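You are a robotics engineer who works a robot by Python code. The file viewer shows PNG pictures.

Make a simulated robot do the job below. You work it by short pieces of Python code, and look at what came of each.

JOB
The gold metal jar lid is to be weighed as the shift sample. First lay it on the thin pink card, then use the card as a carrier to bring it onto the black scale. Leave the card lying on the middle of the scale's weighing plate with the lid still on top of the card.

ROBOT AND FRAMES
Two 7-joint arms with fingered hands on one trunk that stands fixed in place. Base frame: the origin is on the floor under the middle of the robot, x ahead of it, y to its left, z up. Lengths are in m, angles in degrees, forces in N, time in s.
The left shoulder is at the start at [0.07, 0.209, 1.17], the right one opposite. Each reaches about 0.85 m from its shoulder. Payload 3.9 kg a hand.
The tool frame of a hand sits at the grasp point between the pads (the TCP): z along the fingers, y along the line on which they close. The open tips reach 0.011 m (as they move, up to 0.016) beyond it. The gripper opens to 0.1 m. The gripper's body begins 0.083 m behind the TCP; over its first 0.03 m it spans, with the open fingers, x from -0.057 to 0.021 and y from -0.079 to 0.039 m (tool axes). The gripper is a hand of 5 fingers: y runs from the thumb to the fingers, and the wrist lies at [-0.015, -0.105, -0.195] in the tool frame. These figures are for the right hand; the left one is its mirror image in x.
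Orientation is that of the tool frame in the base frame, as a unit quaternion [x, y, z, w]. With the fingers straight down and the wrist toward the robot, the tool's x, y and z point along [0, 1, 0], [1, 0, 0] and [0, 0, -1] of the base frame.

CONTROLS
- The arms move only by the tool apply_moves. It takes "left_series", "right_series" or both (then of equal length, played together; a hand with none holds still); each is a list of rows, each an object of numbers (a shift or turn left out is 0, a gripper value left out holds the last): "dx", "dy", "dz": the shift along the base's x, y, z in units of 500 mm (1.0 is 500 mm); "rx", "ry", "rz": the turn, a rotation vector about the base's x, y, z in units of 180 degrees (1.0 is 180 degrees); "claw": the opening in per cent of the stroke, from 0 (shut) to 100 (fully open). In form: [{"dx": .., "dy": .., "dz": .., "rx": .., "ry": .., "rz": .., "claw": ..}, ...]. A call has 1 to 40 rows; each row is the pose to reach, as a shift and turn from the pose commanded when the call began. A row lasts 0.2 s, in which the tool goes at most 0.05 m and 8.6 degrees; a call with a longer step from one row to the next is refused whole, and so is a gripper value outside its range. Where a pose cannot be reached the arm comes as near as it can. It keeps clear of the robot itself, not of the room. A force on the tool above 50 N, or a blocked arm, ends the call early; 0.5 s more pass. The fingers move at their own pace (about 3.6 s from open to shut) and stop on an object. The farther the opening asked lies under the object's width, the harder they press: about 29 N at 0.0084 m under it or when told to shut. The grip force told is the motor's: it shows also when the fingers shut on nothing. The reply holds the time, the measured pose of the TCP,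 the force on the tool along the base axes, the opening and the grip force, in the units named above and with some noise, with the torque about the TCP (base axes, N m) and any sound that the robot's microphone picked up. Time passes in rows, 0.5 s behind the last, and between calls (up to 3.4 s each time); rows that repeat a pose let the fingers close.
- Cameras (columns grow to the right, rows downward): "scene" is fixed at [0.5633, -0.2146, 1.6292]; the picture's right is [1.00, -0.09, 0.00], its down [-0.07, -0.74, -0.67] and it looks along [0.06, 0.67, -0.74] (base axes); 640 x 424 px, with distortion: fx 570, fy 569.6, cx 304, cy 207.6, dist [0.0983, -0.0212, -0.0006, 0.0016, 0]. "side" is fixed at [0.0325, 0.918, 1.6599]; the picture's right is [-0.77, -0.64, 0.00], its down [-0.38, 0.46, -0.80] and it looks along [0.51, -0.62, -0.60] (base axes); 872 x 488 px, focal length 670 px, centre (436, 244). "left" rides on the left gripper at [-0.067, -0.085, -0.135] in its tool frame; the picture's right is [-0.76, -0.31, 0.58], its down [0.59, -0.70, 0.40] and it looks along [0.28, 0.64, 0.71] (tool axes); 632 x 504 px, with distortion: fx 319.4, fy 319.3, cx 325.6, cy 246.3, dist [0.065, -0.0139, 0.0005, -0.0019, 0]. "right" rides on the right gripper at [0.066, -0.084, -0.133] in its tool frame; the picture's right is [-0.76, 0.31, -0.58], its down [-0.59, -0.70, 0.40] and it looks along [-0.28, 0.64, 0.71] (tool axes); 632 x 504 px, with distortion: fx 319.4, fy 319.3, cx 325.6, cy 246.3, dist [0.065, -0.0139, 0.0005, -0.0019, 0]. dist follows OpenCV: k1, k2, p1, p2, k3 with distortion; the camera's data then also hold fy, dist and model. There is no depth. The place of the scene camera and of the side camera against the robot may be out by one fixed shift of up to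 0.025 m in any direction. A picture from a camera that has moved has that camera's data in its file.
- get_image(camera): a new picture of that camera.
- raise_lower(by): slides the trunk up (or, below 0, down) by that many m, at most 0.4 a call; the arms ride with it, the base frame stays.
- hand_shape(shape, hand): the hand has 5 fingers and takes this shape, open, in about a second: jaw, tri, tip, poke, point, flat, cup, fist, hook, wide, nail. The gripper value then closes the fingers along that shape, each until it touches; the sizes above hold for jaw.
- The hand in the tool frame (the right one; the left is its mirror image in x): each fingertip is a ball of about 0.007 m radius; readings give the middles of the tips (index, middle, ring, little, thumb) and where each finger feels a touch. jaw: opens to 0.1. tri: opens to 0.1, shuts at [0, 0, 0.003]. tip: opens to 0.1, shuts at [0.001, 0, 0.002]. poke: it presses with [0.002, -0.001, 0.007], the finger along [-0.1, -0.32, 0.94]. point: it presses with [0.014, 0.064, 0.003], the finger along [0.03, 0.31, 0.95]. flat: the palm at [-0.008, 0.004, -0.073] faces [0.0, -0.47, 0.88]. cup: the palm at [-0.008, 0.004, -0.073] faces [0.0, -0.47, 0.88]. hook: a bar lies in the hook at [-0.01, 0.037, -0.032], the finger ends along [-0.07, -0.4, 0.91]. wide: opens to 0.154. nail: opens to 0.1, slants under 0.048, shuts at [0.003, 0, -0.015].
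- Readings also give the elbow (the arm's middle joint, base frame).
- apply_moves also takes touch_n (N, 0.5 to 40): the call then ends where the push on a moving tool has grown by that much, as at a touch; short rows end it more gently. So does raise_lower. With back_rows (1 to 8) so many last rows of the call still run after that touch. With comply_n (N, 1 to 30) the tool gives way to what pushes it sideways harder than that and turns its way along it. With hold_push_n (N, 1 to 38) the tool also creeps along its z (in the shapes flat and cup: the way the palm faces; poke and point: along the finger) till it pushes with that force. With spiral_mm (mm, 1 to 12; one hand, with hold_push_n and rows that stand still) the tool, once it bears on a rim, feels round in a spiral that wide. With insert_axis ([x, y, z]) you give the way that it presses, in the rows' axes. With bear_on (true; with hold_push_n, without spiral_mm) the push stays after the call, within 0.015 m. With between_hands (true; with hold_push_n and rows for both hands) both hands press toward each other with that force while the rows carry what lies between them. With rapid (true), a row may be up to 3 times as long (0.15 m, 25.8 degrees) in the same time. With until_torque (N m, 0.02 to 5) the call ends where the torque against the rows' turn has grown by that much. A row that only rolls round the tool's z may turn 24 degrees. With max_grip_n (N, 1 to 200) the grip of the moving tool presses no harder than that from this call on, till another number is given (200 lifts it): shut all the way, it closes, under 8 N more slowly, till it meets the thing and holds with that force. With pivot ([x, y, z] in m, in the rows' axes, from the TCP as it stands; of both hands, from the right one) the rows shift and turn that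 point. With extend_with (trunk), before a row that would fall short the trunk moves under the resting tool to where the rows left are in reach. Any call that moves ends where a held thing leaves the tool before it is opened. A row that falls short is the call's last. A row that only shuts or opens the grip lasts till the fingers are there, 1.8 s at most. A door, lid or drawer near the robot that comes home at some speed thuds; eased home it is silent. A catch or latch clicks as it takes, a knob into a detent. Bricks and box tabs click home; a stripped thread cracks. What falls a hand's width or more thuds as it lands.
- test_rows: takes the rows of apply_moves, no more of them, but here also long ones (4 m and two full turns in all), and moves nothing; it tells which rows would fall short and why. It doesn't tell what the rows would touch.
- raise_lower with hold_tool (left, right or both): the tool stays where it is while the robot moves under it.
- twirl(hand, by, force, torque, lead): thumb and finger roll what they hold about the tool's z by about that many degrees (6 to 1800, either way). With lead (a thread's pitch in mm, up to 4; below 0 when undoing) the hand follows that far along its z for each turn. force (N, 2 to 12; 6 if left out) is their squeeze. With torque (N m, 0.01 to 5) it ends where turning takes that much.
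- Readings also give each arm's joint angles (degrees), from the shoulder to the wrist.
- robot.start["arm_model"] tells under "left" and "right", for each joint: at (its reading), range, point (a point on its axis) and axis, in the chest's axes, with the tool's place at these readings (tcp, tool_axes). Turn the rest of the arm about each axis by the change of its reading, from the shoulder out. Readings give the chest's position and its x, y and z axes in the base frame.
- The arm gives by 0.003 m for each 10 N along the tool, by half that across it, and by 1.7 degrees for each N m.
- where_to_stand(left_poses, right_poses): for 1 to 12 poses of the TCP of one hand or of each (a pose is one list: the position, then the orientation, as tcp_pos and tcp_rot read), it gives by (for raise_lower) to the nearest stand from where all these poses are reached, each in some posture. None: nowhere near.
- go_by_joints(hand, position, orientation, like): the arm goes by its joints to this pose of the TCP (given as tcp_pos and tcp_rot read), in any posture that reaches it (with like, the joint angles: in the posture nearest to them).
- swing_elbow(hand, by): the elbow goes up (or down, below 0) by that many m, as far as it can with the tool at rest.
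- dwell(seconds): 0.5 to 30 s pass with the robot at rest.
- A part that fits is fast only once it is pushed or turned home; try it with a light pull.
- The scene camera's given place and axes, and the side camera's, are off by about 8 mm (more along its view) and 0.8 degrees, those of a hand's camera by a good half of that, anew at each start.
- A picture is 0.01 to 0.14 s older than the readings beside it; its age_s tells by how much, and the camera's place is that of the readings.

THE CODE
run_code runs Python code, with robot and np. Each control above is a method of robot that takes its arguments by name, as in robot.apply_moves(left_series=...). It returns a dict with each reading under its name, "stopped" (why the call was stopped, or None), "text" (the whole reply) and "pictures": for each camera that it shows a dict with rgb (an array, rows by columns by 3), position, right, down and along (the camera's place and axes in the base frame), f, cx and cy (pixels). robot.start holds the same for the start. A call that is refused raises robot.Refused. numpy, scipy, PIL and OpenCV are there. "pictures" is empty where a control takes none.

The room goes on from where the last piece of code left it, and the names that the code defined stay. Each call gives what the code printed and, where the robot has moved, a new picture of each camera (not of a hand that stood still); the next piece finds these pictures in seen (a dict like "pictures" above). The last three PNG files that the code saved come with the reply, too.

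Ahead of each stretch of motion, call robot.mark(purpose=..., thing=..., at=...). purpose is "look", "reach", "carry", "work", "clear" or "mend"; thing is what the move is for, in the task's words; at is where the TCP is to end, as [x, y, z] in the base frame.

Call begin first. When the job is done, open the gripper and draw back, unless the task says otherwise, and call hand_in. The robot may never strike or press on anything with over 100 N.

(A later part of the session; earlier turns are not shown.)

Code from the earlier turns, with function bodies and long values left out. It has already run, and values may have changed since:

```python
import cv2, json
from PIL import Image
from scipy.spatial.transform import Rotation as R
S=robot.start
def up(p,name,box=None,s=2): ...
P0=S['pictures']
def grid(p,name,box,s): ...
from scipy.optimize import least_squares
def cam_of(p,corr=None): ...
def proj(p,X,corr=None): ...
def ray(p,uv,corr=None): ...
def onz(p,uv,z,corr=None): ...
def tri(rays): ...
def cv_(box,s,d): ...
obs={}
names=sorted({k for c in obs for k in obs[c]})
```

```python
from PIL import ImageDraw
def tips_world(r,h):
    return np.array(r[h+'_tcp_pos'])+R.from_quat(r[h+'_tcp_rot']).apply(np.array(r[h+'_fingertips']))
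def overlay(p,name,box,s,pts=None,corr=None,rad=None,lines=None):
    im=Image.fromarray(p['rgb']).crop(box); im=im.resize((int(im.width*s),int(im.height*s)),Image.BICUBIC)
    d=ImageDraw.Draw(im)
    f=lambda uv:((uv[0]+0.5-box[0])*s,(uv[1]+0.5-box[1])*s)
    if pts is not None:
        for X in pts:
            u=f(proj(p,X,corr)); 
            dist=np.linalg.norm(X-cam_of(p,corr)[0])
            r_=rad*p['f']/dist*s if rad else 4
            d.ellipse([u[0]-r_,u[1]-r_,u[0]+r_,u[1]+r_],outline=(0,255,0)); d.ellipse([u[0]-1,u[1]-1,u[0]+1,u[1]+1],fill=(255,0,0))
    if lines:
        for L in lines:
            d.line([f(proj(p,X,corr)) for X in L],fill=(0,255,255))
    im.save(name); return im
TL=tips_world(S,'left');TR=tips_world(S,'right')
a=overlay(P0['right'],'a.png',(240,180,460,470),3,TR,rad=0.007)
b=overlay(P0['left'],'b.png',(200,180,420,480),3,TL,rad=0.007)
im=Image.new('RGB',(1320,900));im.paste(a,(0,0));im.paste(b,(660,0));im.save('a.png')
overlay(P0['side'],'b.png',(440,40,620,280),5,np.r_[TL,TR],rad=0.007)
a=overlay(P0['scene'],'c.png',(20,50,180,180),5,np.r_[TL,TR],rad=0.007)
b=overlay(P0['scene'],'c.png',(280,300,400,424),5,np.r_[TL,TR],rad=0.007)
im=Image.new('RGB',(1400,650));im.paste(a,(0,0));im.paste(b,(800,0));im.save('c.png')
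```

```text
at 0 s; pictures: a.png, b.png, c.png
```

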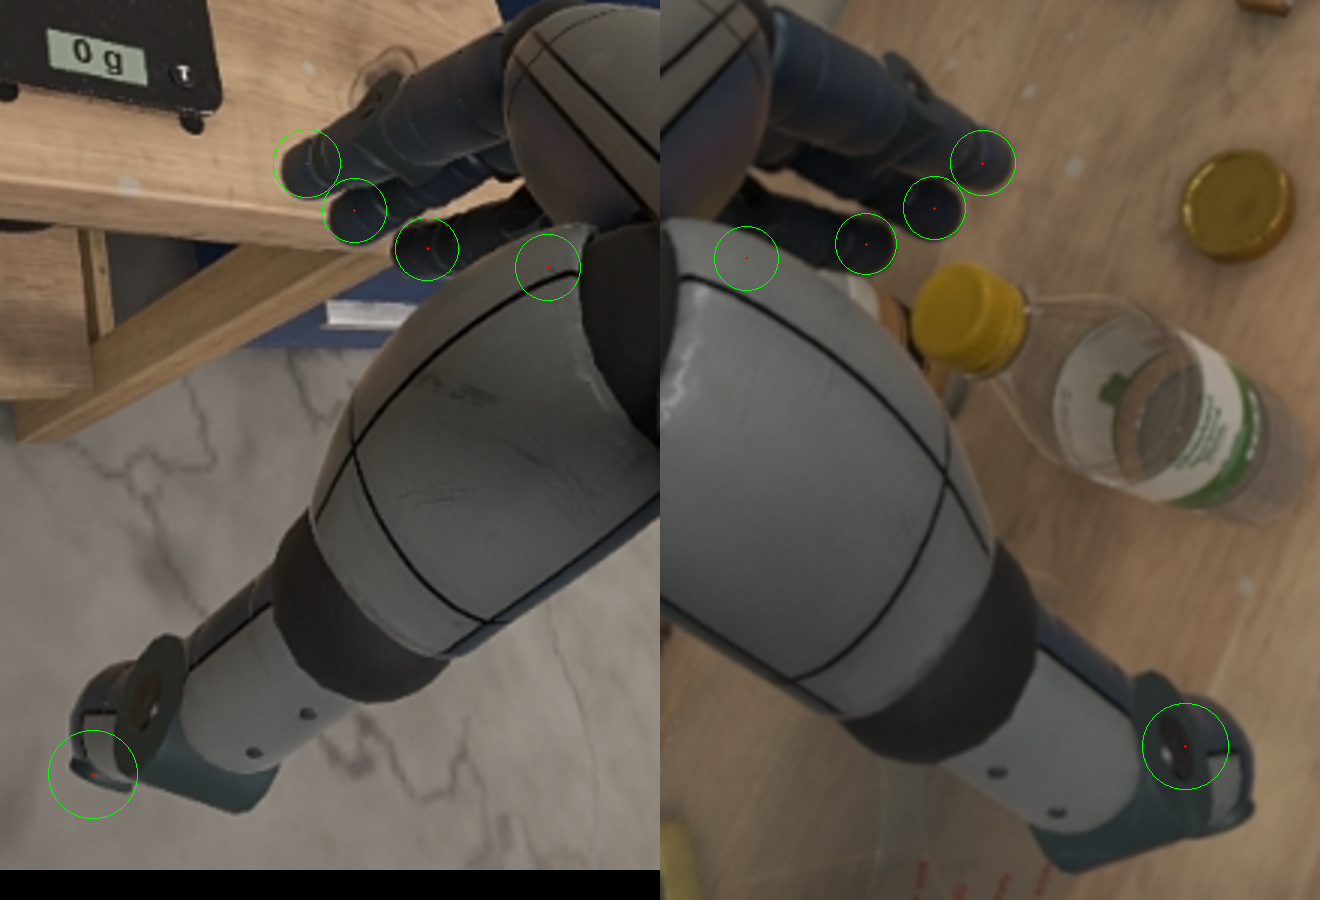

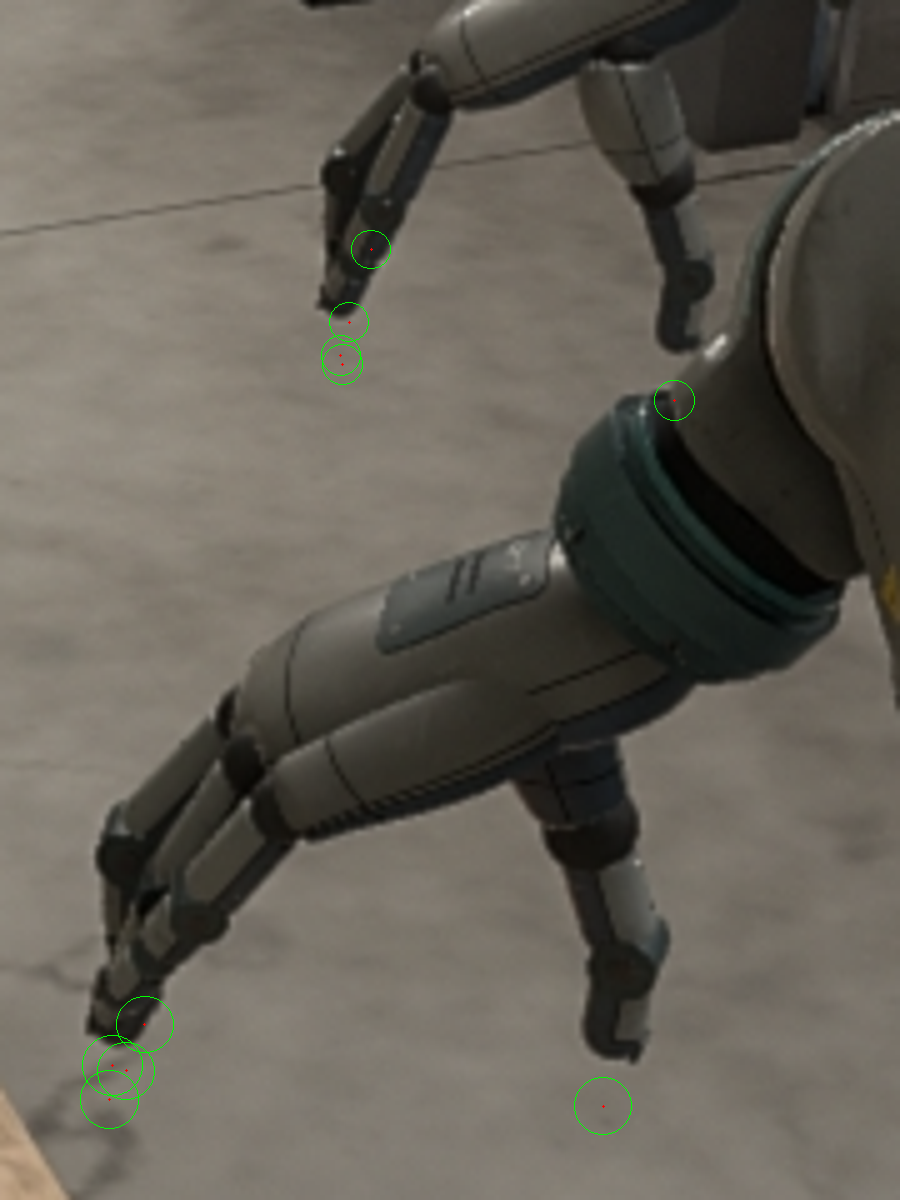

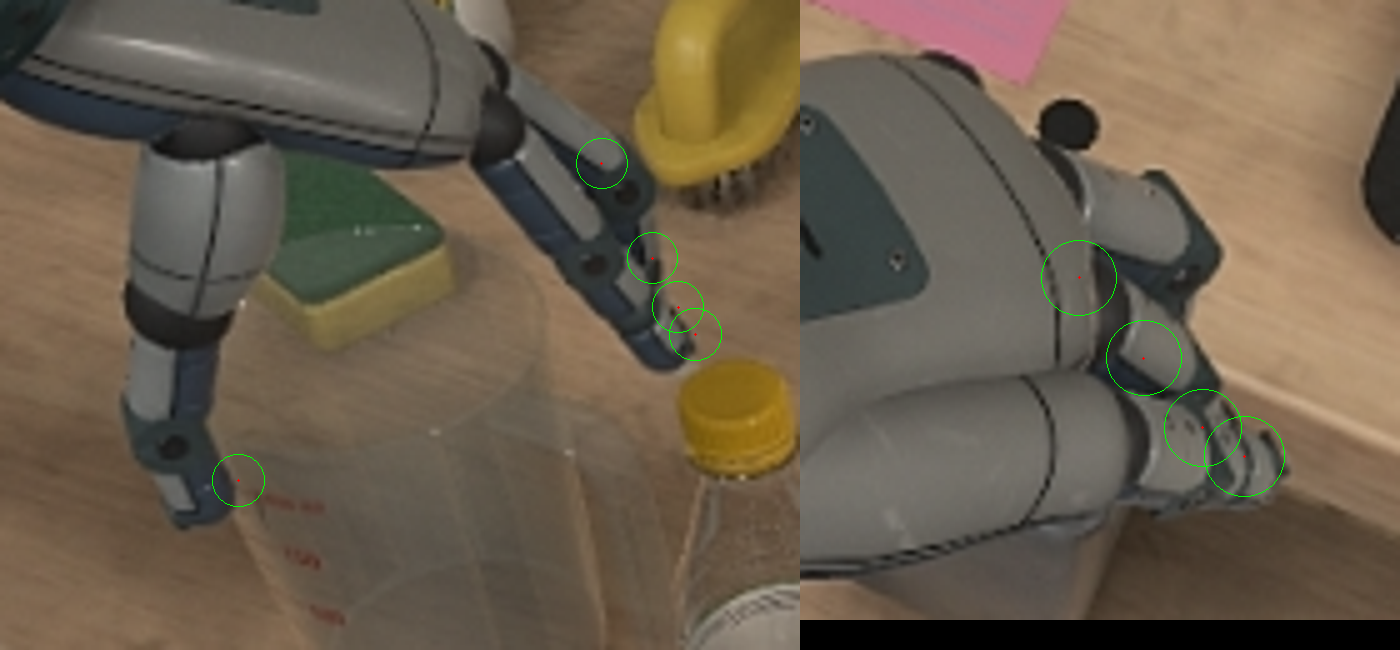

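```python
known=[] # (cam, picture, X, uv, sigma)
def cp(box,s,v): return (box[0]+v[0]/s-0.5,box[1]+v[1]/s-0.5)
known+=[('side',P0['side'],TL[4],cp((440,40),5,(612,1028)),1.5),('side',P0['side'],TR[4],cp((440,40),5,(676,330)),1.5),
 ('side',P0['side'],TR[0],cp((440,40),5,(343,296)),2),
 ('scene',P0['scene'],TL[4],cp((20,50),5,(203,497)),1.5),('scene',P0['scene'],TL[0],cp((20,50),5,(662,346)),1.5)]
for i,v in enumerate([(307,170),(355,215),(420,250)]): known.append(('right',P0['right'],TR[i],cp((240,180),3,v),2))
for i,v in enumerate([(323,162),(276,211),(208,244)]): known.append(('left',P0['left'],TL[i],cp((200,180),3,v),2))
OB=[(c,P0[c],n,obs[c][n],0.6 if n not in('lid','knob','hB','cap') else 1.2) for c in obs for n in obs[c]]
flat={'cTL','cTR','cBR','cBL','hA','hB','hC','hD','w1','w2','w3','w5','knot'}
cams=['scene','side','left','right']
def BA(OB,known,flat,ztab=None,verbose=True):
    names=sorted({o[2] for o in OB})
    X0=[]
    for n in names:
        rs=[ray(o[1],o[3]) for o in OB if o[2]==n]
        X0.append(tri(rs) if len(rs)>1 else onz([o for o in OB if o[2]==n][0][1],[o for o in OB if o[2]==n][0][3],0.88))
    def unpack(x): return {c:x[6*i:6*i+6] for i,c in enumerate(cams)},x[24:27],x[27],dict(zip(names,x[28:].reshape(-1,3)))
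    Rs={c:cam_of(P0[c])[1] for c in cams}
    def res(x):
        C,sh,z,X=unpack(x); r=[]
        for c,p,n,uv,s in OB: r+=list((proj(p,X[n],C[c])-uv)/s)
        for c,p,Xk,uv,s in known: r+=list((proj(p,Xk,C[c])-uv)/s)
        for n in names:
            if n in flat: r.append((X[n][2]-z)/0.0003)
        for c in cams:
            if c in('scene','side'):
                r+=list((C[c][:3]-Rs[c].T@sh)/np.array([.006,.006,.01]))+list(C[c][3:]/np.radians(.55))
            else: r+=list(C[c][:3]/np.array([.003,.003,.005]))+list(C[c][3:]/np.radians(.33))
        r+=list(sh/0.012)
        if ztab: r.append((z-ztab)/0.0005)
        return np.array(r)
    sol=least_squares(res,np.r_[np.zeros(27),0.88,np.ravel(X0)],x_scale=0.01,loss='soft_l1',f_scale=2)
    C,sh,z,X=unpack(sol.x)
    cov=np.linalg.inv(sol.jac.T@sol.jac)
    if verbose:
        print('cost',sol.cost,'z',z,'+-',cov[27,27]**.5,'shift',sh.round(4))
        for c in cams: print(c,(C[c][:3]*1000).round(1),np.degrees(C[c][3:]).round(2))
        for i,n in enumerate(names): print(n,X[n].round(4),(np.sqrt(np.diag(cov)[28+3*i:31+3*i])*1000).round(1),[(o[0][:2],*(proj(o[1],X[n],C[o[0]])-o[3]).round(1).tolist()) for o in OB if o[2]==n])
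        for c,p,Xk,uv,s in known: print(c,(proj(p,Xk,C[c])-uv).round(1),end='; ')
    return C,z,X
C,ZT,XP=BA(OB,known,flat)
print()
for a,b in [('cTL','cTR'),('cBL','cBR'),('cTL','cBL'),('cTR','cBR'),('hA','hB'),('hB','hC'),('hC','hD')]:
    d=XP[b]-XP[a];print(a,b,np.linalg.norm(d).round(4),np.degrees(np.arctan2(d[1],d[0])).round(1))
```

```text
cost 15.559758274149711 z 0.8798281685674756 +- 0.0025867989065911415 shift [-0.0011  0.0025 -0.0103]
scene [0.  5.8 4.4] [0.68 0.48 0.34]
side [-1.3 14.3  3.1] [-0.31 -0.01  0.3 ]
left [-1.8 -0.1  1.3] [-0.06  0.51  0.22]
right [ -0.8   0.9 -16.4] [ 0.61 -0.07  0.12]
T [0.857  0.1309 0.9009] [3.4 1.6 2.9] [('sc', 0.0, 0.2), ('si', -0.0, -0.2), ('ri', -0.2, -0.2)]
cBL [0.5322 0.3057 0.8799] [1.5 1.3 2.6] [('sc', 0.1, 0.2), ('le', -0.1, 0.3), ('ri', 0.1, -0.0)]
cBR [0.6419 0.2419 0.8798] [2.  1.3 2.6] [('sc', -0.0, -0.4), ('si', -0.0, 0.1), ('le', 0.3, 0.1), ('ri', 0.2, -0.0)]
cTL [0.5702 0.3714 0.8798] [1.7 1.6 2.6] [('sc', 0.0, 0.4), ('si', -0.4, -0.3), ('le', 0.0, -0.1), ('ri', -0.3, -0.0)]
cTR [0.6804 0.3084 0.8798] [2.2 1.5 2.6] [('sc', 0.0, 0.2), ('si', -0.3, -0.4), ('le', 0.1, 0.0), ('ri', -0.3, -0.0)]
cap [0.432  0.4424 1.0957] [1.6 2.2 2. ] [('sc', -0.2, 0.2), ('si', -0.2, -0.1)]
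dBL [0.7772 0.1631 0.8975] [2.8 1.4 2.9] [('sc', -0.0, -0.2), ('le', -0.0, 0.0), ('ri', 0.1, 0.2)]
dBR [0.8295 0.133  0.8976] [3.2 1.5 3. ] [('sc', -0.1, 0.0), ('le', -0.1, -0.0), ('ri', 0.2, 0.1)]
dTL [0.7899 0.1844 0.897 ] [2.9 1.5 2.9] [('sc', 0.1, -0.1), ('le', 0.1, -0.0), ('ri', -0.2, 0.0)]
dTR [0.8418 0.1544 0.8981] [3.3 1.6 3. ] [('sc', -0.1, -0.0), ('le', -0.2, -0.2), ('ri', 0.0, 0.4)]
hA [0.6527 0.2278 0.8799] [2.  1.3 2.6] [('sc', 0.1, 0.1), ('si', 0.1, 0.3), ('le', 0.1, 0.1), ('ri', 0.1, -0.2)]
hB [0.5485 0.2876 0.8798] [1.7 1.5 2.6] [('sc', -0.2, 0.2), ('le', 0.2, 0.2), ('ri', 0.2, -0.4)]
hC [0.445  0.3487 0.8798] [1.2 1.4 2.6] [('sc', 0.1, 0.1), ('si', 0.0, 0.0), ('le', -0.1, 0.0)]
hD [0.3407 0.4089 0.8798] [1.2 1.7 2.6] [('sc', -0.2, 0.1), ('si', 0.2, -0.1), ('le', -0.2, -0.2)]
knob [0.6976 0.4044 0.9412] [2.5 2.1 2.7] [('sc', 0.0, -0.3), ('si', 0.1, 0.2), ('le', 0.1, -0.1), ('ri', -0.0, 0.1)]
knot [0.4257 0.3019 0.8798] [1.1 1.3 2.6] [('sc', -0.1, 0.1), ('si', -0.1, 0.1), ('le', 0.0, -0.0)]
lid [0.5561 0.4394 0.8924] [2.1 2.2 3.2] [('sc', 0.1, 0.4), ('si', 0.4, 0.1), ('le', -0.5, -0.2)]
w1 [0.4611 0.3692 0.8798] [1.3 1.6 2.6] [('sc', 0.0, -0.3), ('le', 0.2, 0.0)]
w2 [0.6102 0.5453 0.8799] [2.1 2.6 2.6] [('sc', 0.2, -0.2), ('si', 0.1, 0.3), ('le', 0.3, -0.0)]
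w3 [0.6776 0.5838 0.8798] [2.5 2.9 2.6] [('sc', 0.2, -0.3), ('si', 0.1, 0.0), ('le', 0.2, 0.1)]
w5 [0.985  0.105  0.8798] [4.3 1.9 2.6] [('sc', -0.1, 0.0), ('si', 0.2, -0.1), ('ri', 0.4, -0.5)]
side [-0.1 -0.4]; side [0.4 0.8]; side [0.2 0.9]; scene [-0.4 -0.5]; scene [0.3 0.2]; right [0.3 0.9]; right [-0.9  0.4]; right [-0.1  0.6]; left [-0.3  0.1]; left [-0.8 -1. ]; left [-1.1  0.1]; 
cTL cTR 0.127 -29.8
cBL cBR 0.1269 -30.1
cTL cBL 0.076 -120.0
cTR cBR 0.0768 -120.1
hA hB 0.1201 150.1
hB hC 0.1202 149.5
hC hD 0.1205 150.0
at 0 s; pictures: none, as the robot has not moved
```

```python
ang=np.radians(-30.1)
U=np.array([np.cos(ang),np.sin(ang),0]);V=np.array([-np.sin(ang),np.cos(ang),0]);Z=np.array([0,0,1.])
B=np.c_[U,V,Z]
tb=lambda X:(np.asarray(X)@B); bt=lambda *a:B@np.array(a if len(a)==3 else a[0],float)
for n in XP: print(n,tb(XP[n]).round(4))
print('edge side',[tb(onz(P0['side'],cp((180,170),4,v),ZT,C['side'])).round(4) for v in [(833,0),(1050,370),(1290,768),(1400,945)]])
print('edge left',[tb(onz(P0['left'],cp((300,0),4,v),ZT,C['left'])).round(4) for v in [(1328,285),(1100,805),(865,1350)]])
print('edge right',[tb(onz(P0['right'],cp((0,0),2,v),ZT,C['right'])).round(4) for v in [(0,421),(350,460),(650,492)]])
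print('scale',[tb(onz(P0['scene'],cp((160,140),4,v),0.8975,C['scene'])).round(4) for v in [(1070,425),(935,775),(1140,398),(1475,507),(1507,560),(1422,960),(970,835),(1370,990)]])
print('lid',[tb(onz(P0['scene'],cp((160,140),4,v),0.891,C['scene'])).round(4) for v in [(336,315),(475,315),(405,260)]],[tb(onz(P0['scene'],cp((160,140),4,v),ZT,C['scene'])).round(4) for v in [(405,383)]])
print('lid',[tb(onz(P0['side'],cp((180,170),4,v),0.891,C['side'])).round(4) for v in [(701,775),(858,770),(780,711)]],[tb(onz(P0['side'],cp((180,170),4,v),ZT,C['side'])).round(4) for v in [(778,850)]])
print('jug base',tb(onz(P0['scene'],(112,178),ZT,C['scene'])).round(3),'cup base',tb(onz(P0['scene'],(222,146),ZT,C['scene'])).round(3),'jar',tb(onz(P0['scene'],(509,173),ZT,C['scene'])).round(3))
print('inkpad',[tb(onz(P0['scene'],cp((160,140),4,v),ZT,C['scene'])).round(3) for v in [(995,342),(1090,135),(870,65)]])
print('red',[tb(onz(P0['side'],cp((180,170),4,v),ZT,C['side'])).round(3) for v in [(180,133),(400,98)]])
print('shoulders',tb([.07,.209,1.17]),tb([.07,-.209,1.17]),'tcp',tb(S['left_tcp_pos']),tb(S['right_tcp_pos']))
```

```text
T [0.6757 0.5431 0.9009]
cBL [0.3071 0.5313 0.8799]
cBR [0.434  0.5312 0.8798]
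cTL [0.307  0.6073 0.8798]
cTR [0.434  0.608  0.8798]
cap [0.1518 0.5994 1.0957]
dBL [0.5906 0.5309 0.8975]
dBR [0.651  0.531  0.8976]
dTL [0.5909 0.5557 0.897 ]
dTR [0.6509 0.5557 0.8981]
hA [0.4504 0.5244 0.8799]
hB [0.3303 0.5239 0.8798]
hC [0.2101 0.5248 0.8798]
hD [0.0897 0.5246 0.8798]
knob [0.4007 0.6998 0.9412]
knot [0.2169 0.4746 0.8798]
lid [0.2608 0.6591 0.8924]
w1 [0.2138 0.5507 0.8798]
w2 [0.2544 0.7778 0.8799]
w3 [0.2934 0.8449 0.8798]
w5 [0.7996 0.5848 0.8798]
edge side [array([0.8226, 0.4675, 0.8798]), array([0.4678, 0.4714, 0.8798]), array([0.2037, 0.472 , 0.8798]), array([0.1113, 0.471 , 0.8798])]
edge left [array([0.561 , 0.4711, 0.8798]), array([0.3809, 0.47  , 0.8798]), array([0.207 , 0.4706, 0.8798])]
edge right [array([0.3136, 0.4693, 0.8798]), array([0.4748, 0.4714, 0.8798]), array([0.7298, 0.4765, 0.8798])]
scale [array([0.5367, 0.7131, 0.8975]), array([0.5374, 0.5369, 0.8975]), array([0.5585, 0.7387, 0.8975]), array([0.6898, 0.7384, 0.8975]), array([0.7048, 0.7177, 0.8975]), array([0.7048, 0.539 , 0.8975]), array([0.5558, 0.5194, 0.8975]), array([0.6914, 0.5211, 0.8975])]
lid [array([0.2334, 0.647 , 0.891 ]), array([0.2877, 0.6717, 0.891 ]), array([0.2455, 0.688 , 0.891 ])] [array([0.273 , 0.6335, 0.8798])]
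lid [array([0.2694, 0.688 , 0.891 ]), array([0.2509, 0.6313, 0.891 ]), array([0.2913, 0.6505, 0.891 ])] [array([0.233 , 0.6688, 0.8798])]
jug base [-0.039  0.643  0.88 ] cup base [0.099 0.806 0.88 ] jar [0.623 0.959 0.88 ]
inkpad [array([0.493, 0.759, 0.88 ]), array([0.495, 0.901, 0.88 ]), array([0.385, 0.905, 0.88 ])]
red [array([0.813, 0.825, 0.88 ]), array([0.806, 0.712, 0.88 ])]
shoulders [-0.04425514  0.2159224   1.17      ] [ 0.16537634 -0.1457109   1.17      ] tcp [0.14714912 0.49967769 1.1644    ] [0.49075025 0.28459356 1.1584    ]
at 0 s; pictures: none, as the robot has not moved
```

```python
AM=S['arm_model']
def fk(h,q,chest=(0,0,1.1705)):
    m=AM[h];T=np.eye(4);pts=[];axs=[];Ts=[]
    for i in range(7):
        p=np.array(m['point'][i]);a=np.array(m['axis'][i]);a=a/np.linalg.norm(a)
        pts.append(T[:3,:3]@p+T[:3,3]+chest);axs.append(T[:3,:3]@a)
        Rm=R.from_rotvec(a*np.radians(q[i]-m['at'][i])).as_matrix()
        M=np.eye(4);M[:3,:3]=Rm;M[:3,3]=p-Rm@p;T=T@M;Ts.append(T.copy())
    Rt=T[:3,:3]@np.array(m['tool_axes']).T
    return T[:3,:3]@np.array(m['tcp'])+T[:3,3]+chest,Rt,np.array(pts),np.array(axs)
q0=np.array(S['left_joint angles'])
p,Rt,pts,axs=fk('left',q0)
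print(p,Rt.round(3));print(pts.round(3))
print('in tool',((pts-p)@Rt).round(3),(axs@Rt).round(3))
def linedist(p1,a1,p2,a2):
    n=np.cross(a1,a2); 
    t=np.linalg.lstsq(np.c_[a1,-a2],p2-p1,rcond=None)[0]
    return abs((p2-p1)@n)/np.linalg.norm(n),p1+a1*t[0],p2+a2*t[1]
for i in range(6): print(i,[np.round(x,4) for x in linedist(pts[i],axs[i],pts[i+1],axs[i+1])])
pr,Rr,ptr,axr=fk('right',S['right_joint angles'])
overlay(P0['side'],'a.png',(400,0,872,488),2.5,np.r_[pts,ptr],C['side'],rad=0.045,lines=[np.r_[pts,[p]]])
overlay(P0['scene'],'b.png',(0,0,640,424),2,np.r_[pts[4:],ptr[4:]],C['scene'],rad=0.045,lines=[np.r_[pts[4:],[p]],np.r_[ptr[4:],[pr]]])
r=robot.test_rows(left_series=[dict(dx=(0.556-0.378)/.5,dy=(0.439-0.3585)/.5,dz=(0.892-1.1644)/.5,rz=50/180)])
print(r)
```

```text
[0.37755225 0.35805235 1.1657116 ] [[-0.44   0.898  0.001]
 [ 0.898  0.44   0.001]
 [ 0.     0.001 -1.   ]]
[[0.07  0.14  1.17 ]
 [0.07  0.209 1.17 ]
 [0.059 0.294 1.165]
 [0.056 0.498 1.171]
 [0.135 0.459 1.24 ]
 [0.276 0.325 1.36 ]
 [0.306 0.34  1.317]]
in tool [[-0.061 -0.372 -0.005]
 [ 0.001 -0.342 -0.005]
 [ 0.083 -0.314  0.001]
 [ 0.267 -0.227 -0.005]
 [ 0.197 -0.173 -0.074]
 [ 0.015 -0.105 -0.195]
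 [ 0.015 -0.072 -0.151]] [[-0.898 -0.44  -0.001]
 [ 0.21  -0.427 -0.879]
 [-0.944 -0.324 -0.068]
 [-0.264  0.613  0.745]
 [ 0.797 -0.297  0.527]
 [ 0.859 -0.211 -0.467]
 [-0.    -0.602 -0.799]]
0 [np.float64(0.0), array([0.07  , 0.2087, 1.1705]), array([0.07  , 0.2087, 1.1705])]
1 [np.float64(0.0), array([0.07  , 0.2087, 1.1705]), array([0.07  , 0.2087, 1.1705])]
2 [np.float64(0.0297), array([0.0343, 0.494 , 1.1511]), array([0.0561, 0.4981, 1.1708])]
3 [np.float64(0.0296), array([0.0561, 0.4981, 1.1709]), array([0.0685, 0.5221, 1.183 ])]
4 [np.float64(0.0), array([0.2762, 0.3251, 1.3605]), array([0.2762, 0.3251, 1.3605])]
5 [np.float64(0.0), array([0.2762, 0.3251, 1.3605]), array([0.2762, 0.3251, 1.3605])]
{'stopped': None, 'text': 'every row is in reach\nleft fingertips at the last pose, as now bent (base frame): [[0.575, 0.491, 0.892], [0.559, 0.497, 0.888], [0.542, 0.502, 0.892], [0.527, 0.501, 0.913], [0.542, 0.382, 0.889]]', 'every row is in reach': '', 'left fingertips at the last pose, as now bent (base frame)': [[0.575, 0.491, 0.892], [0.559, 0.497, 0.888], [0.542, 0.502, 0.892], [0.527, 0.501, 0.913], [0.542, 0.382, 0.889]], 'pictures': {}}
at 0 s; pictures: scene, side, a.png, b.png
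```

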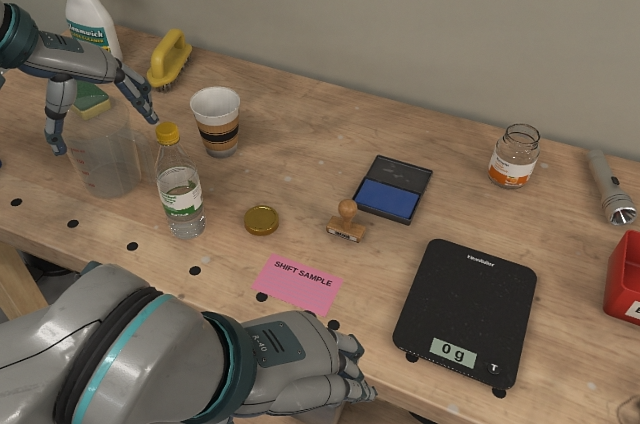

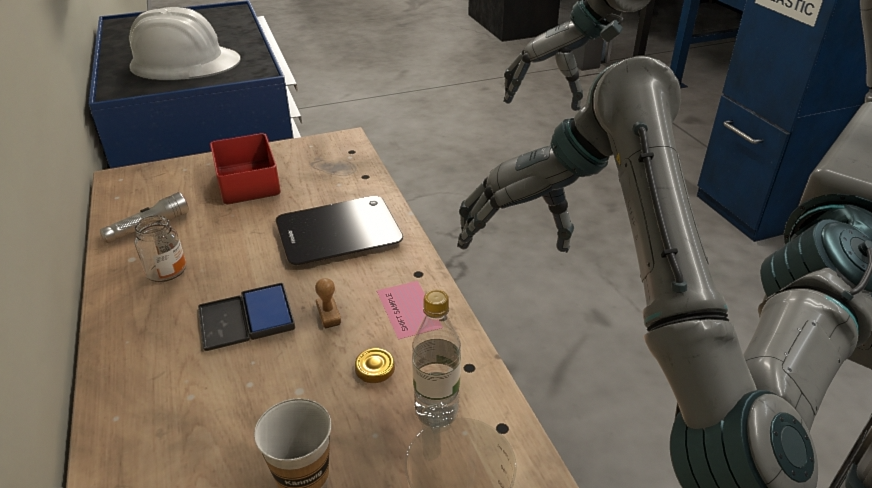

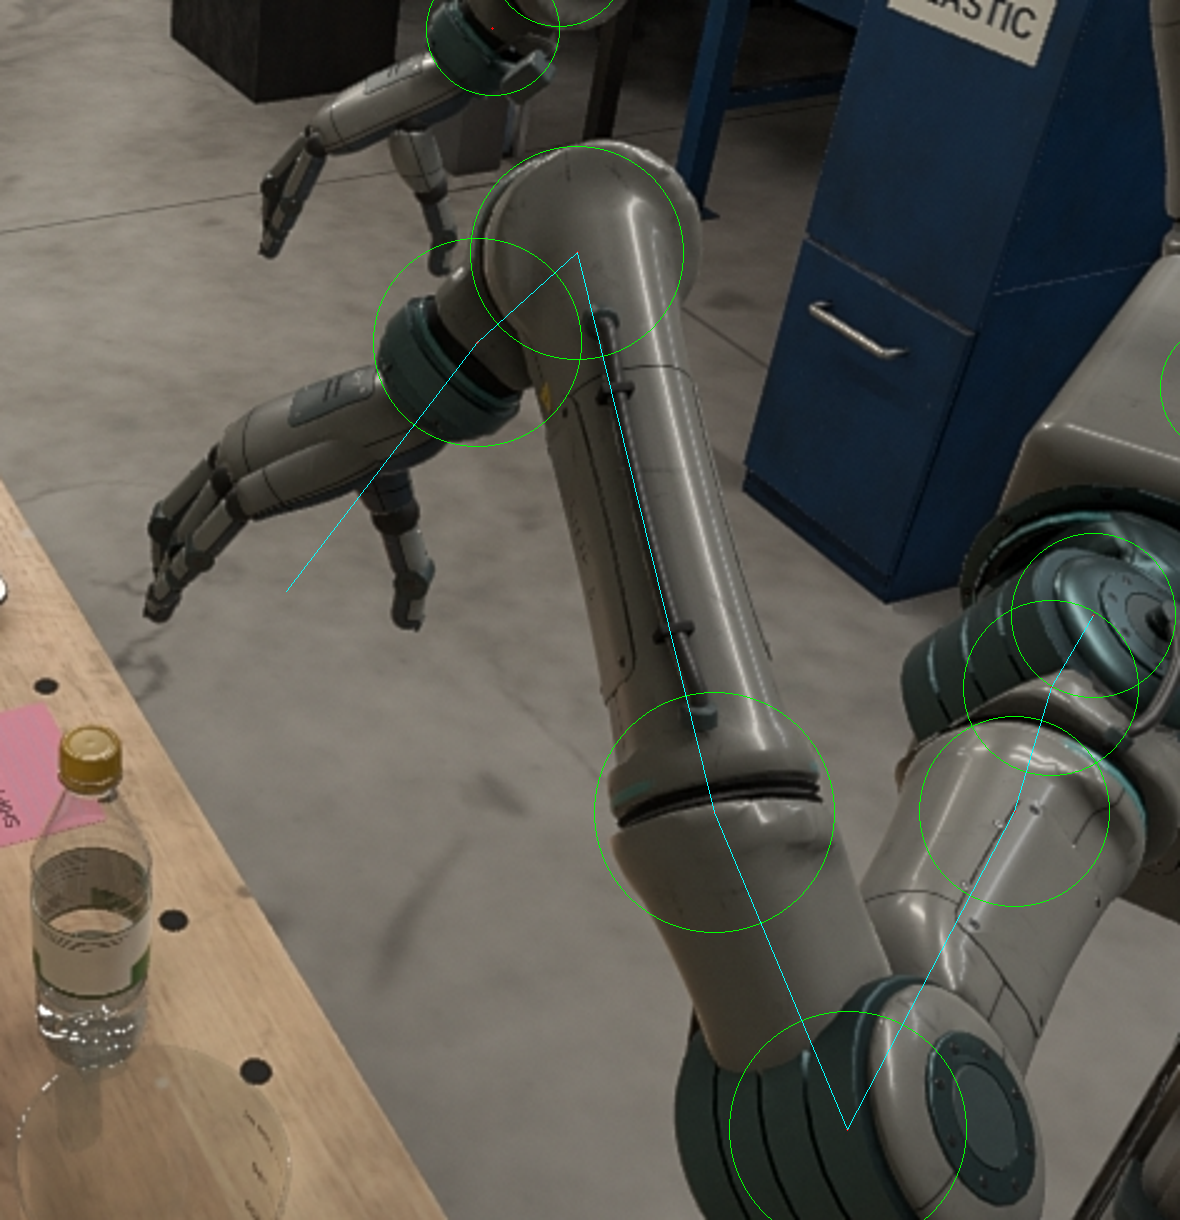

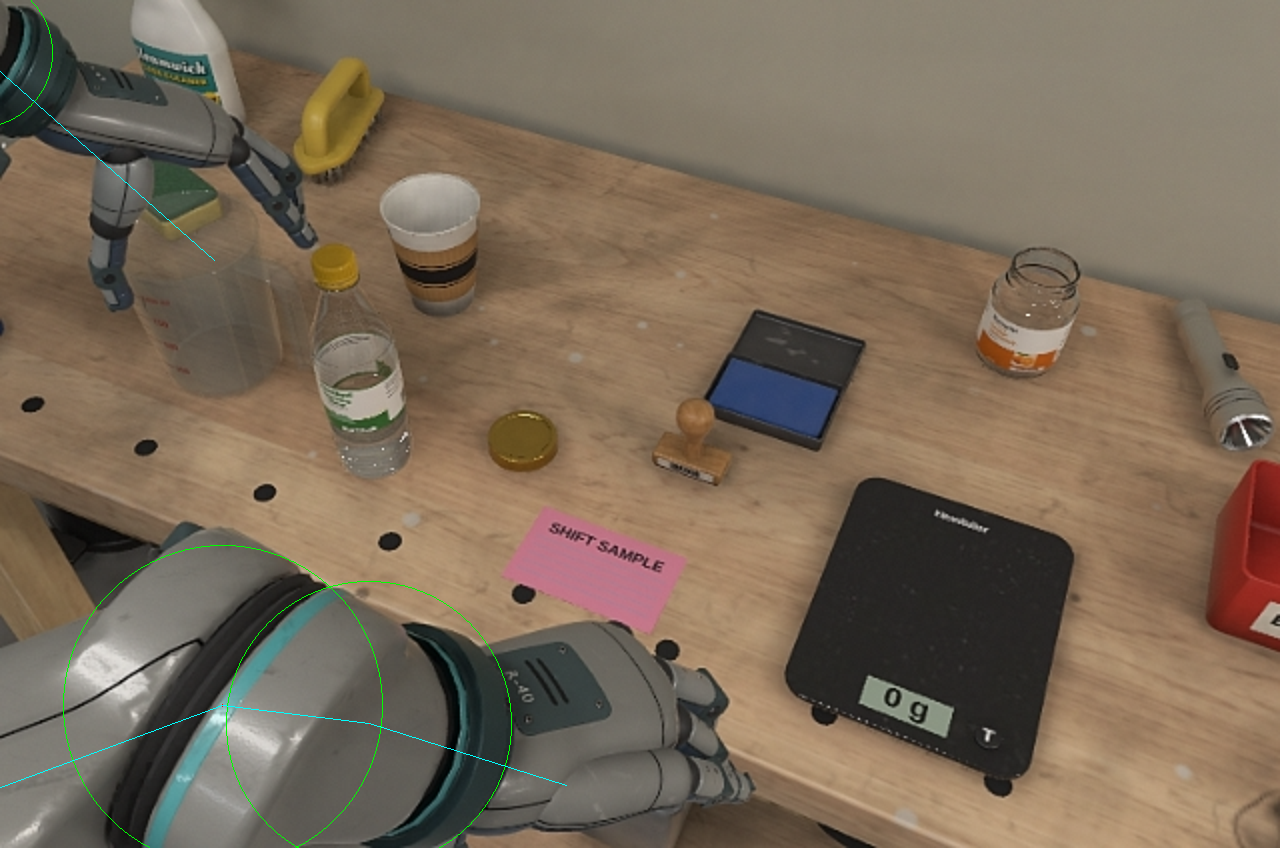

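```python
def Rdown(phi,tilt=0):
    a=np.radians(phi);y=np.array([np.cos(a),np.sin(a),0]);z=np.array([0,0,-1.]);x=np.cross(y,z)
    return np.c_[x,y,z]@R.from_rotvec([-np.radians(tilt),0,0]).as_matrix()  # tilt>0: fingers point toward +y
def Rside(phi,pitch=0,palmup=True):
    a=np.radians(phi);b=np.radians(pitch)
    z=np.array([np.cos(a)*np.cos(b),np.sin(a)*np.cos(b),-np.sin(b)]);up_=np.array([np.cos(a)*np.sin(b),np.sin(a)*np.sin(b),np.cos(b)])
    y=-up_ if palmup else up_
    return np.c_[np.cross(y,z),y,z]
def swivel(h,pts):
    s,e,w=pts[1],pts[3],pts[5];d=(w-s)/np.linalg.norm(w-s)
    upv=Z-d*(d@Z);upv/=np.linalg.norm(upv);out=np.cross(upv,d)*(1 if h=='left' else -1)
    return np.degrees(np.arctan2((e-s)@out,(e-s)@upv)) # 0 up, 90 out
def ik(h,pos,Rt,qs,sw=None,chest=(0,0,1.1705),lim=False,wq=1e-3):
    def res(q):
        p,Rm,pts,_=fk(h,q,chest)
        r=list((p-pos)*1000)+list(np.degrees(R.from_matrix(Rm@Rt.T).as_rotvec())*3)
        if sw is not None: r.append((swivel(h,pts)-sw+180)%360-180)
        return np.r_[r,wq*(q-qs)]
    rg=np.array(AM[h]['range'])
    s=least_squares(res,np.clip(qs,rg[:,0]+.01,rg[:,1]-.01),bounds=(rg[:,0],rg[:,1])) if lim else least_squares(res,qs)
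    return s.x,np.linalg.norm(s.fun[:6])
BOT=XP['cap'].copy()
def bottle_clear(pts):
    best=9
    for a,b,r_ in[(pts[3],pts[4],.055),(pts[4],pts[5],.045),(pts[5],pts[5],.06),(pts[5],pts[6]+(pts[6]-pts[5])*.6,.042)]:
        for t in np.linspace(0,1,15):
            X=a+(b-a)*t
            for zb,rb in[(1.085,.018),(1.06,.022),(1.03,.033),(1.0,.034),(.96,.034),(.92,.034)]:
                best=min(best,np.linalg.norm(X-[BOT[0],BOT[1],zb])-r_-rb)
    return best
wrap=lambda q:(np.array(q)+180)%360-180
def fam(name,pos,Rt,h='left',sws=(20,50,80,110,140),chest=(0,0,1.1705)):
    print(name,np.round(pos,3))
    for sw in sws:
        q,e=ik(h,pos,Rt,np.array([100,40,60,80,20,60,-120.]),sw,chest)
        q=wrap(q)
        if q[5]<0:q=wrap(q*[1,1,1,1,1,-1,1]+[0,0,0,0,180,0,180])
        pts=fk(h,q,chest)[2]
        print('  sw',sw,q.round(0),'err',round(e,1),'elbow',pts[3].round(2),'bottle',round(bottle_clear(pts),3))
print(swivel('left',pts),swivel('right',ptr))
LID=bt(0.2606,0.6594,0.892)
for ph in(60,80,100): fam('lid %d'%ph,LID,Rdown(ph))
for ph in(-30,0,30): fam('card %d'%ph,bt(.3705,.5695,.892),Rdown(ph))
fam('edge 0',bt(.3705,.48,.892),Rdown(0))
for ph in (0,30): fam('pinch up %d'%ph,bt(.32,.455,.88),Rside(ph,10))
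fam('scale up',bt(.53,.61,.915),Rside(0,10))
fam('push',bt(.56,.63,.908),Rdown(-20,20))
```

```text
107.41633118291821 15.324437115653176
lid 60 [0.556 0.44  0.892]
  sw 20 [138.  30.  -3.  99.  74.  44. -78.] err 0.0 elbow [0.26 0.35 1.33] bottle 0.019
  sw 50 [133.  54.  18.  99.  50.  68. -91.] err 0.0 elbow [0.22 0.44 1.27] bottle 0.015
  sw 80 [  96.   72.   70.   99.   24.   91. -111.] err 0.0 elbow [0.19 0.47 1.17] bottle -0.006
  sw 110 [  33.   63.  147.   99.   -4.  110. -135.] err 0.0 elbow [0.17 0.46 1.06] bottle -0.006
  sw 140 [  20.   40.  175.   99.  -33.  121. -161.] err 0.0 elbow [0.17 0.39 0.97] bottle 0.0
lid 80 [0.556 0.44  0.892]
  sw 20 [132.  27.   2.  92.  83.  59. -75.] err 0.0 elbow [0.28 0.34 1.32] bottle 0.038
  sw 50 [125.  50.  26.  92.  53.  83. -84.] err 0.0 elbow [0.25 0.42 1.26] bottle 0.031
  sw 80 [  93.   65.   74.   92.   21.  107. -103.] err 0.0 elbow [0.22 0.46 1.17] bottle -0.001
  sw 110 [  45.   59.  136.   92.  -14.  128. -128.] err 0.0 elbow [0.2  0.44 1.07] bottle -0.005
  sw 140 [  28.   38.  168.   92.  -49.  138. -155.] err 0.0 elbow [0.2  0.38 0.98] bottle 0.007
lid 100 [0.556 0.44  0.892]
  sw 20 [126.  26.   6.  82.  90.  74. -73.] err 0.0 elbow [0.3  0.33 1.3 ] bottle 0.056
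  sw 50 [118.  45.  33.  82.  56.  97. -79.] err 0.0 elbow [0.27 0.4  1.25] bottle 0.04
  sw 80 [ 90.  58.  76.  82.  20. 121. -96.] err 0.0 elbow [0.25 0.44 1.16] bottle 0.0
  sw 110 [  54.   53.  128.   82.  -23.  145. -125.] err 0.0 elbow [0.23 0.43 1.07] bottle -0.008
  sw 140 [ 37.  36. 162.  82.  74. 161. -15.] err 0.0 elbow [0.24 0.37 1.  ] bottle 0.007
card -30 [0.606 0.307 0.892]
  sw 20 [ 132.   30.   -0.   89. -142.   24.  100.] err 0.0 elbow [0.27 0.35 1.32] bottle 0.035
  sw 50 [126.  52.  24.  89. 131.  26. 142.] err 0.0 elbow [0.24 0.43 1.26] bottle 0.01
  sw 80 [ 92.  67.  74.  89.  87.  46. 155.] err 0.0 elbow [0.21 0.46 1.17] bottle -0.019
  sw 110 [ 42.  60. 140.  89.  58.  69. 147.] err 0.0 elbow [0.19 0.45 1.07] bottle -0.024
  sw 140 [ 28.  40. 171.  89.  30.  92. 130.] err 0.0 elbow [0.2  0.39 0.99] bottle -0.016
card 0 [0.606 0.307 0.892]
  sw 20 [ 136.   27.    1.   99.   78.    6. -107.] err 0.0 elbow [0.27 0.34 1.33] bottle 0.057
  sw 50 [ 129.   50.   23.   99.   67.   30. -131.] err 0.0 elbow [0.24 0.42 1.27] bottle 0.04
  sw 80 [  95.   68.   71.   99.   50.   53. -150.] err 0.0 elbow [0.21 0.46 1.17] bottle 0.012
  sw 110 [  40.   60.  139.   99.   30.   75. -171.] err 0.0 elbow [0.19 0.45 1.06] bottle 0.01
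  sw 140 [ 24.  38. 170.  99.   7.  93. 166.] err 0.0 elbow [0.19 0.38 0.97] bottle 0.022
card 30 [0.606 0.307 0.892]
  sw 20 [134.  22.   6. 100.  70.  32. -82.] err 0.0 elbow [0.28 0.31 1.34] bottle 0.106
  sw 50 [ 125.   45.   29.  100.   51.   55. -100.] err 0.0 elbow [0.26 0.4  1.27] bottle 0.077
  sw 80 [  94.   61.   72.  100.   29.   77. -120.] err 0.0 elbow [0.23 0.45 1.17] bottle 0.037
  sw 110 [  47.   56.  130.  100.    6.   96. -143.] err 0.0 elbow [0.21 0.43 1.06] bottle 0.031
  sw 140 [  28.   35.  162.  100.  -19.  108. -168.] err 0.0 elbow [0.21 0.37 0.97] bottle 0.056
edge 0 [0.561 0.229 0.892]
  sw 20 [140.  21.   5. 113.  39.  17. -66.] err 0.0 elbow [0.27 0.31 1.36] bottle 0.114
  sw 50 [ 132.   47.   24.  113.   48.   39. -108.] err 0.0 elbow [0.24 0.41 1.29] bottle 0.097
  sw 80 [  97.   66.   68.  113.   37.   61. -134.] err 0.0 elbow [0.21 0.46 1.18] bottle 0.063
  sw 110 [  38.   60.  136.  113.   19.   83. -159.] err 0.0 elbow [0.19 0.45 1.06] bottle 0.059
  sw 140 [ 19.  37. 165. 113.  -3. 100. 175.] err 0.0 elbow [0.17 0.37 0.96] bottle 0.085
pinch up 0 [0.505 0.233 0.88 ]
  sw 20 [135.  21.   4. 134.  -7.  49. 142.] err 0.0 elbow [0.28 0.31 1.34] bottle 0.152
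  sw 50 [129.  49.  15. 134.   1.  56. 104.] err 0.0 elbow [0.24 0.42 1.27] bottle 0.121
  sw 80 [ 94.  74.  55. 134.   2.  65.  70.] err 0.0 elbow [0.17 0.48 1.16] bottle 0.118
  sw 110 [  2.  66. 150. 134.  -3.  76.  39.] err 0.0 elbow [0.1  0.47 1.04] bottle 0.141
  sw 140 [-13.  38. 171. 134. -12.  84.   9.] err 0.0 elbow [0.05 0.38 0.94] bottle 0.152
pinch up 30 [0.505 0.233 0.88 ]
  sw 20 [130.   8.  17. 126.  34.  59. 141.] err 0.0 elbow [0.31 0.24 1.33] bottle 0.204
  sw 50 [118.  34.  31. 126.  20.  82. 114.] err 0.0 elbow [0.3  0.36 1.26] bottle 0.132
  sw 80 [ 90.  54.  62. 126.  -1. 101.  86.] err 0.0 elbow [0.26 0.43 1.15] bottle 0.086
  sw 110 [ 40.  55. 113. 126. -24. 115.  56.] err 0.0 elbow [0.2  0.43 1.03] bottle 0.105
  sw 140 [  9.  36. 146. 126. -45. 118.  30.] err 0.0 elbow [0.13 0.37 0.94] bottle 0.171
scale up [0.764 0.262 0.915]
  sw 20 [116.  17.  14.  74.  85.  10.  71.] err 0.0 elbow [0.33 0.28 1.27] bottle 0.133
  sw 50 [106.  34.  41.  74.  65.  29.  55.] err 0.0 elbow [0.32 0.35 1.22] bottle 0.07
  sw 80 [85. 44. 77. 74. 46. 46. 38.] err 0.0 elbow [0.3  0.39 1.15] bottle 0.021
  sw 110 [ 59.  41. 118.  74.  27.  62.  19.] err 0.0 elbow [0.28 0.38 1.06] bottle 0.015
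  sw 140 [ 43.  27. 151.  74.   6.  74.  -1.] err 0.0 elbow [0.27 0.33 1.  ] bottle 0.05
push [0.8   0.264 0.908]
  sw 20 [ 101.   20.   16.   42. -123.   25.  100.] err 0.0 elbow [0.34 0.3  1.2 ] bottle 0.077
  sw 50 [  95.   29.   47.   42. -178.   20.  126.] err 0.0 elbow [0.33 0.33 1.17] bottle 0.038
  sw 80 [ 82.  35.  81.  42. 118.  26. 140.] err 0.0 elbow [0.32 0.35 1.13] bottle 0.009
  sw 110 [ 69.  33. 116.  42.  81.  37. 143.] err 0.0 elbow [0.31 0.34 1.09] bottle 0.005
  sw 140 [ 59.  25. 149.  42.  52.  48. 137.] err 0.0 elbow [0.31 0.32 1.05] bottle 0.02
at 0 s; pictures: none, as the robot has not moved
```

```python
def on_toolx(p,uv,corr,r,h,x):
    o,v=ray(p,uv,corr);Rt=R.from_quat(r[h+'_tcp_rot']).as_matrix();o=(o-np.array(r[h+'_tcp_pos']))@Rt;v=v@Rt
    return o+v*(x-o[0])/v[0]
for n,v,x in[('iMCP',(497,125),-.01),('iPIP',(594,264),-.015),('iDIP',(635,318),-.006),('itip',(662,346),-.006),('mPIP',(625,191),.004),('tIP',(172,446),-.008),('tMCP',(178,315),0),('tbase',(200,130),0),('ttip',(203,497),0)]:
    print(n,on_toolx(P0['scene'],cp((20,50),5,v),C['scene'],S,'left',x).round(4))
for n,v,x in[('mMCP',(232,715),.015),('mPIP',(120,852),.013),('rMCP',(245,765),.033),('lMCP',(272,815),.05)]:
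    print(n,on_toolx(P0['side'],cp((440,40),5,v),C['side'],S,'left',x).round(4))
def lean(Rt,deg): return Rt@R.from_rotvec([0,np.radians(deg),0]).as_matrix()
RL=lean(Rdown(80),8)
print('wrist',LID+RL@[.015,-.105,-.195])
fam('lid lean',LID,RL,sws=(10,25,40,60,80,110))
HP=np.array([[-.0055,.056,0],[.011,.057,.004],[.028,.058,0],[.043,.054,-.021],[0,-.058,.003],[0,-.055,-.05],[.05,.02,-.08],[.05,-.04,-.11],[-.067,-.085,-.135]])
def hand_clear(p,Rt):
    W=p+HP@Rt.T;best=9
    for zb,rb in[(1.085,.018),(1.06,.022),(1.03,.033),(1.0,.034),(.96,.034),(.92,.034)]:
        best=min(best,np.linalg.norm(W-[BOT[0],BOT[1],zb],axis=1).min()-rb-.012)
    return best
for zh in (1.12,1.05,1.0):
    qh,e=ik('left',np.r_[LID[:2],zh],RL,np.array([130,30,0,95,80,60,-75.]),35)
    print(zh,qh.round(0),e)
    for t in np.linspace(0,1,9):
        p,Rt,pts,_=fk('left',q0+(qh-q0)*t);print('  ',p.round(3),Rt[:,2].round(2),round(hand_clear(p,Rt),3),round(bottle_clear(pts),3))
```

```text
iMCP [-0.01    0.03   -0.0758]
iPIP [-0.015   0.042  -0.0358]
iDIP [-0.006   0.0503 -0.0104]
itip [-0.006   0.0551  0.0003]
mPIP [ 0.004   0.058  -0.0393]
tIP [-0.008  -0.0603 -0.0186]
tMCP [ 0.     -0.0479 -0.046 ]
tbase [ 0.     -0.0293 -0.0888]
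ttip [ 0.     -0.0581  0.004 ]
mMCP [ 0.015   0.0348 -0.0815]
mPIP [ 0.013   0.0603 -0.0388]
rMCP [ 0.033   0.0286 -0.0801]
lMCP [ 0.05    0.0196 -0.079 ]
wrist [0.55001968 0.33424911 1.08718987]
lid lean [0.556 0.44  0.892]
  sw 10 [128.  19.  -2.  85.  98.  61. -89.] err 0.0 elbow [0.3  0.3  1.32] bottle 0.055
  sw 25 [127.  30.   9.  85.  81.  71. -89.] err 0.0 elbow [0.29 0.35 1.3 ] bottle 0.055
  sw 40 [124.  40.  21.  85.  65.  83. -92.] err 0.0 elbow [0.27 0.39 1.28] bottle 0.051
  sw 60 [ 113.   52.   43.   85.   43.   99. -100.] err 0.0 elbow [0.26 0.42 1.23] bottle 0.025
  sw 80 [  91.   60.   75.   85.   20.  115. -113.] err 0.0 elbow [0.24 0.44 1.17] bottle -0.001
  sw 110 [  52.   55.  130.   85.  -19.  136. -140.] err 0.0 elbow [0.23 0.43 1.07] bottle -0.007
1.12 [ 151.   31.   13.   80.   77.   99. -120.] 4.410187970396832e-05
   [0.378 0.358 1.166] [ 0.  0. -1.] 0.059 0.19
   [0.411 0.329 1.145] [-0.1  -0.09 -0.99] 0.054 0.168
   [0.439 0.304 1.121] [-0.21 -0.14 -0.97] 0.064 0.154
   [0.463 0.29  1.097] [-0.3  -0.16 -0.94] 0.076 0.146
   [0.484 0.289 1.074] [-0.35 -0.17 -0.92] 0.076 0.141
   [0.503 0.305 1.059] [-0.37 -0.16 -0.92] 0.067 0.135
   [0.523 0.337 1.057] [-0.34 -0.13 -0.93] 0.06 0.129
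   [0.542 0.384 1.075] [-0.26 -0.07 -0.96] 0.066 0.129
   [0.556 0.44  1.12 ] [-0.14  0.02 -0.99] 0.097 0.146
1.05 [ 146.   33.   13.   85.   76.   92. -109.] 3.310326698127465e-05
   [0.378 0.358 1.166] [ 0.  0. -1.] 0.059 0.19
   [0.413 0.328 1.141] [-0.1  -0.09 -0.99] 0.053 0.165
   [0.441 0.303 1.112] [-0.2  -0.14 -0.97] 0.061 0.147
   [0.464 0.287 1.081] [-0.28 -0.17 -0.94] 0.074 0.137
   [0.484 0.284 1.051] [-0.34 -0.18 -0.92] 0.072 0.13
   [0.502 0.299 1.026] [-0.35 -0.17 -0.92] 0.063 0.121
   [0.52  0.332 1.013] [-0.32 -0.14 -0.94] 0.051 0.109
   [0.539 0.38  1.019] [-0.25 -0.08 -0.96] 0.047 0.097
   [0.556 0.44  1.05 ] [-0.14  0.02 -0.99] 0.075 0.098
1.0 [ 141.   35.   13.   87.   75.   87. -103.] 2.795854894958039e-05
   [0.378 0.358 1.166] [ 0.  0. -1.] 0.059 0.19
   [0.414 0.329 1.138] [-0.09 -0.09 -0.99] 0.05 0.162
   [0.443 0.303 1.105] [-0.19 -0.15 -0.97] 0.058 0.141
   [0.467 0.287 1.069] [-0.27 -0.18 -0.94] 0.069 0.129
   [0.486 0.284 1.033] [-0.33 -0.19 -0.93] 0.069 0.121
   [0.503 0.298 1.001] [-0.34 -0.18 -0.92] 0.062 0.112
   [0.519 0.33  0.981] [-0.32 -0.15 -0.94] 0.048 0.1
   [0.537 0.379 0.978] [-0.25 -0.08 -0.97] 0.044 0.084
   [0.556 0.44  1.   ] [-0.14  0.02 -0.99] 0.063 0.076
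at 0 s; pictures: none, as the robot has not moved
```

```python
LOG=[]
def show(r,h='left'):
    global last
    last=r;LOG.append(r)
    print('stopped',r['stopped'],'t',r.get('clock'))
    print(' tcp',r[h+'_tcp_pos'],'uvz',tb(r[h+'_tcp_pos']).round(4),'rot',r[h+'_tcp_rot'])
    for k in r:
        if k.startswith(h) and k not in(h+'_tcp_pos',h+'_tcp_rot'): print(' ',k,r[k])
        elif not k.startswith(('left','right')) and k not in('text','pictures','stopped','clock','chest axes'): print(' ',k,r[k])
    pts=fk(h,r[h+'_joint angles'],r['chest position'])[2]
    print(' swivel',round(swivel(h,pts)),'bottle',round(bottle_clear(pts),3))
hov=np.r_[LID[:2],1.06]
qh,e=ik('left',hov,RL,np.array([130,30,0,95,80,60,-75.]),33)
robot.mark(purpose='reach',thing='gold metal jar lid',at=[float(x) for x in LID])
r=robot.go_by_joints(hand='left',position=hov.tolist(),orientation=R.from_matrix(RL).as_quat().tolist(),like=qh.tolist())
show(r)
CMD=[hov.copy(),RL.copy()]
```

```text
stopped None t 3.1
 tcp [0.5554, 0.4385, 1.0593] uvz [0.2606 0.6579 1.0593] rot [0.088, 0.994, 0.007, -0.068]
  left_wrist_force [0.1, -0.6, -0.2]
  left_torque [0.0, -0.02, -0.02]
  left_grip_width 0.0995
  left_gripper_force 0.2
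  left_shape jaw
  left_fingertips [[-0.0055, 0.0555, 0.0012], [0.0107, 0.0568, 0.0039], [0.0279, 0.0575, -0.0001], [0.0425, 0.0542, -0.0217], [-0.0009, -0.0583, 0.0025]]
  left_joint angles [147.1, 32.1, 11.2, 84.8, 78.1, 91.7, -110.5]
  left_elbow [0.2289, 0.3582, 1.3603]
  trunk travel left (down, up) [-0.812, 0.028]
  chest position [-0.0009, -0.0004, 1.17]
 swivel 33 bottle 0.104
at 3 s; pictures: scene, left, side
```

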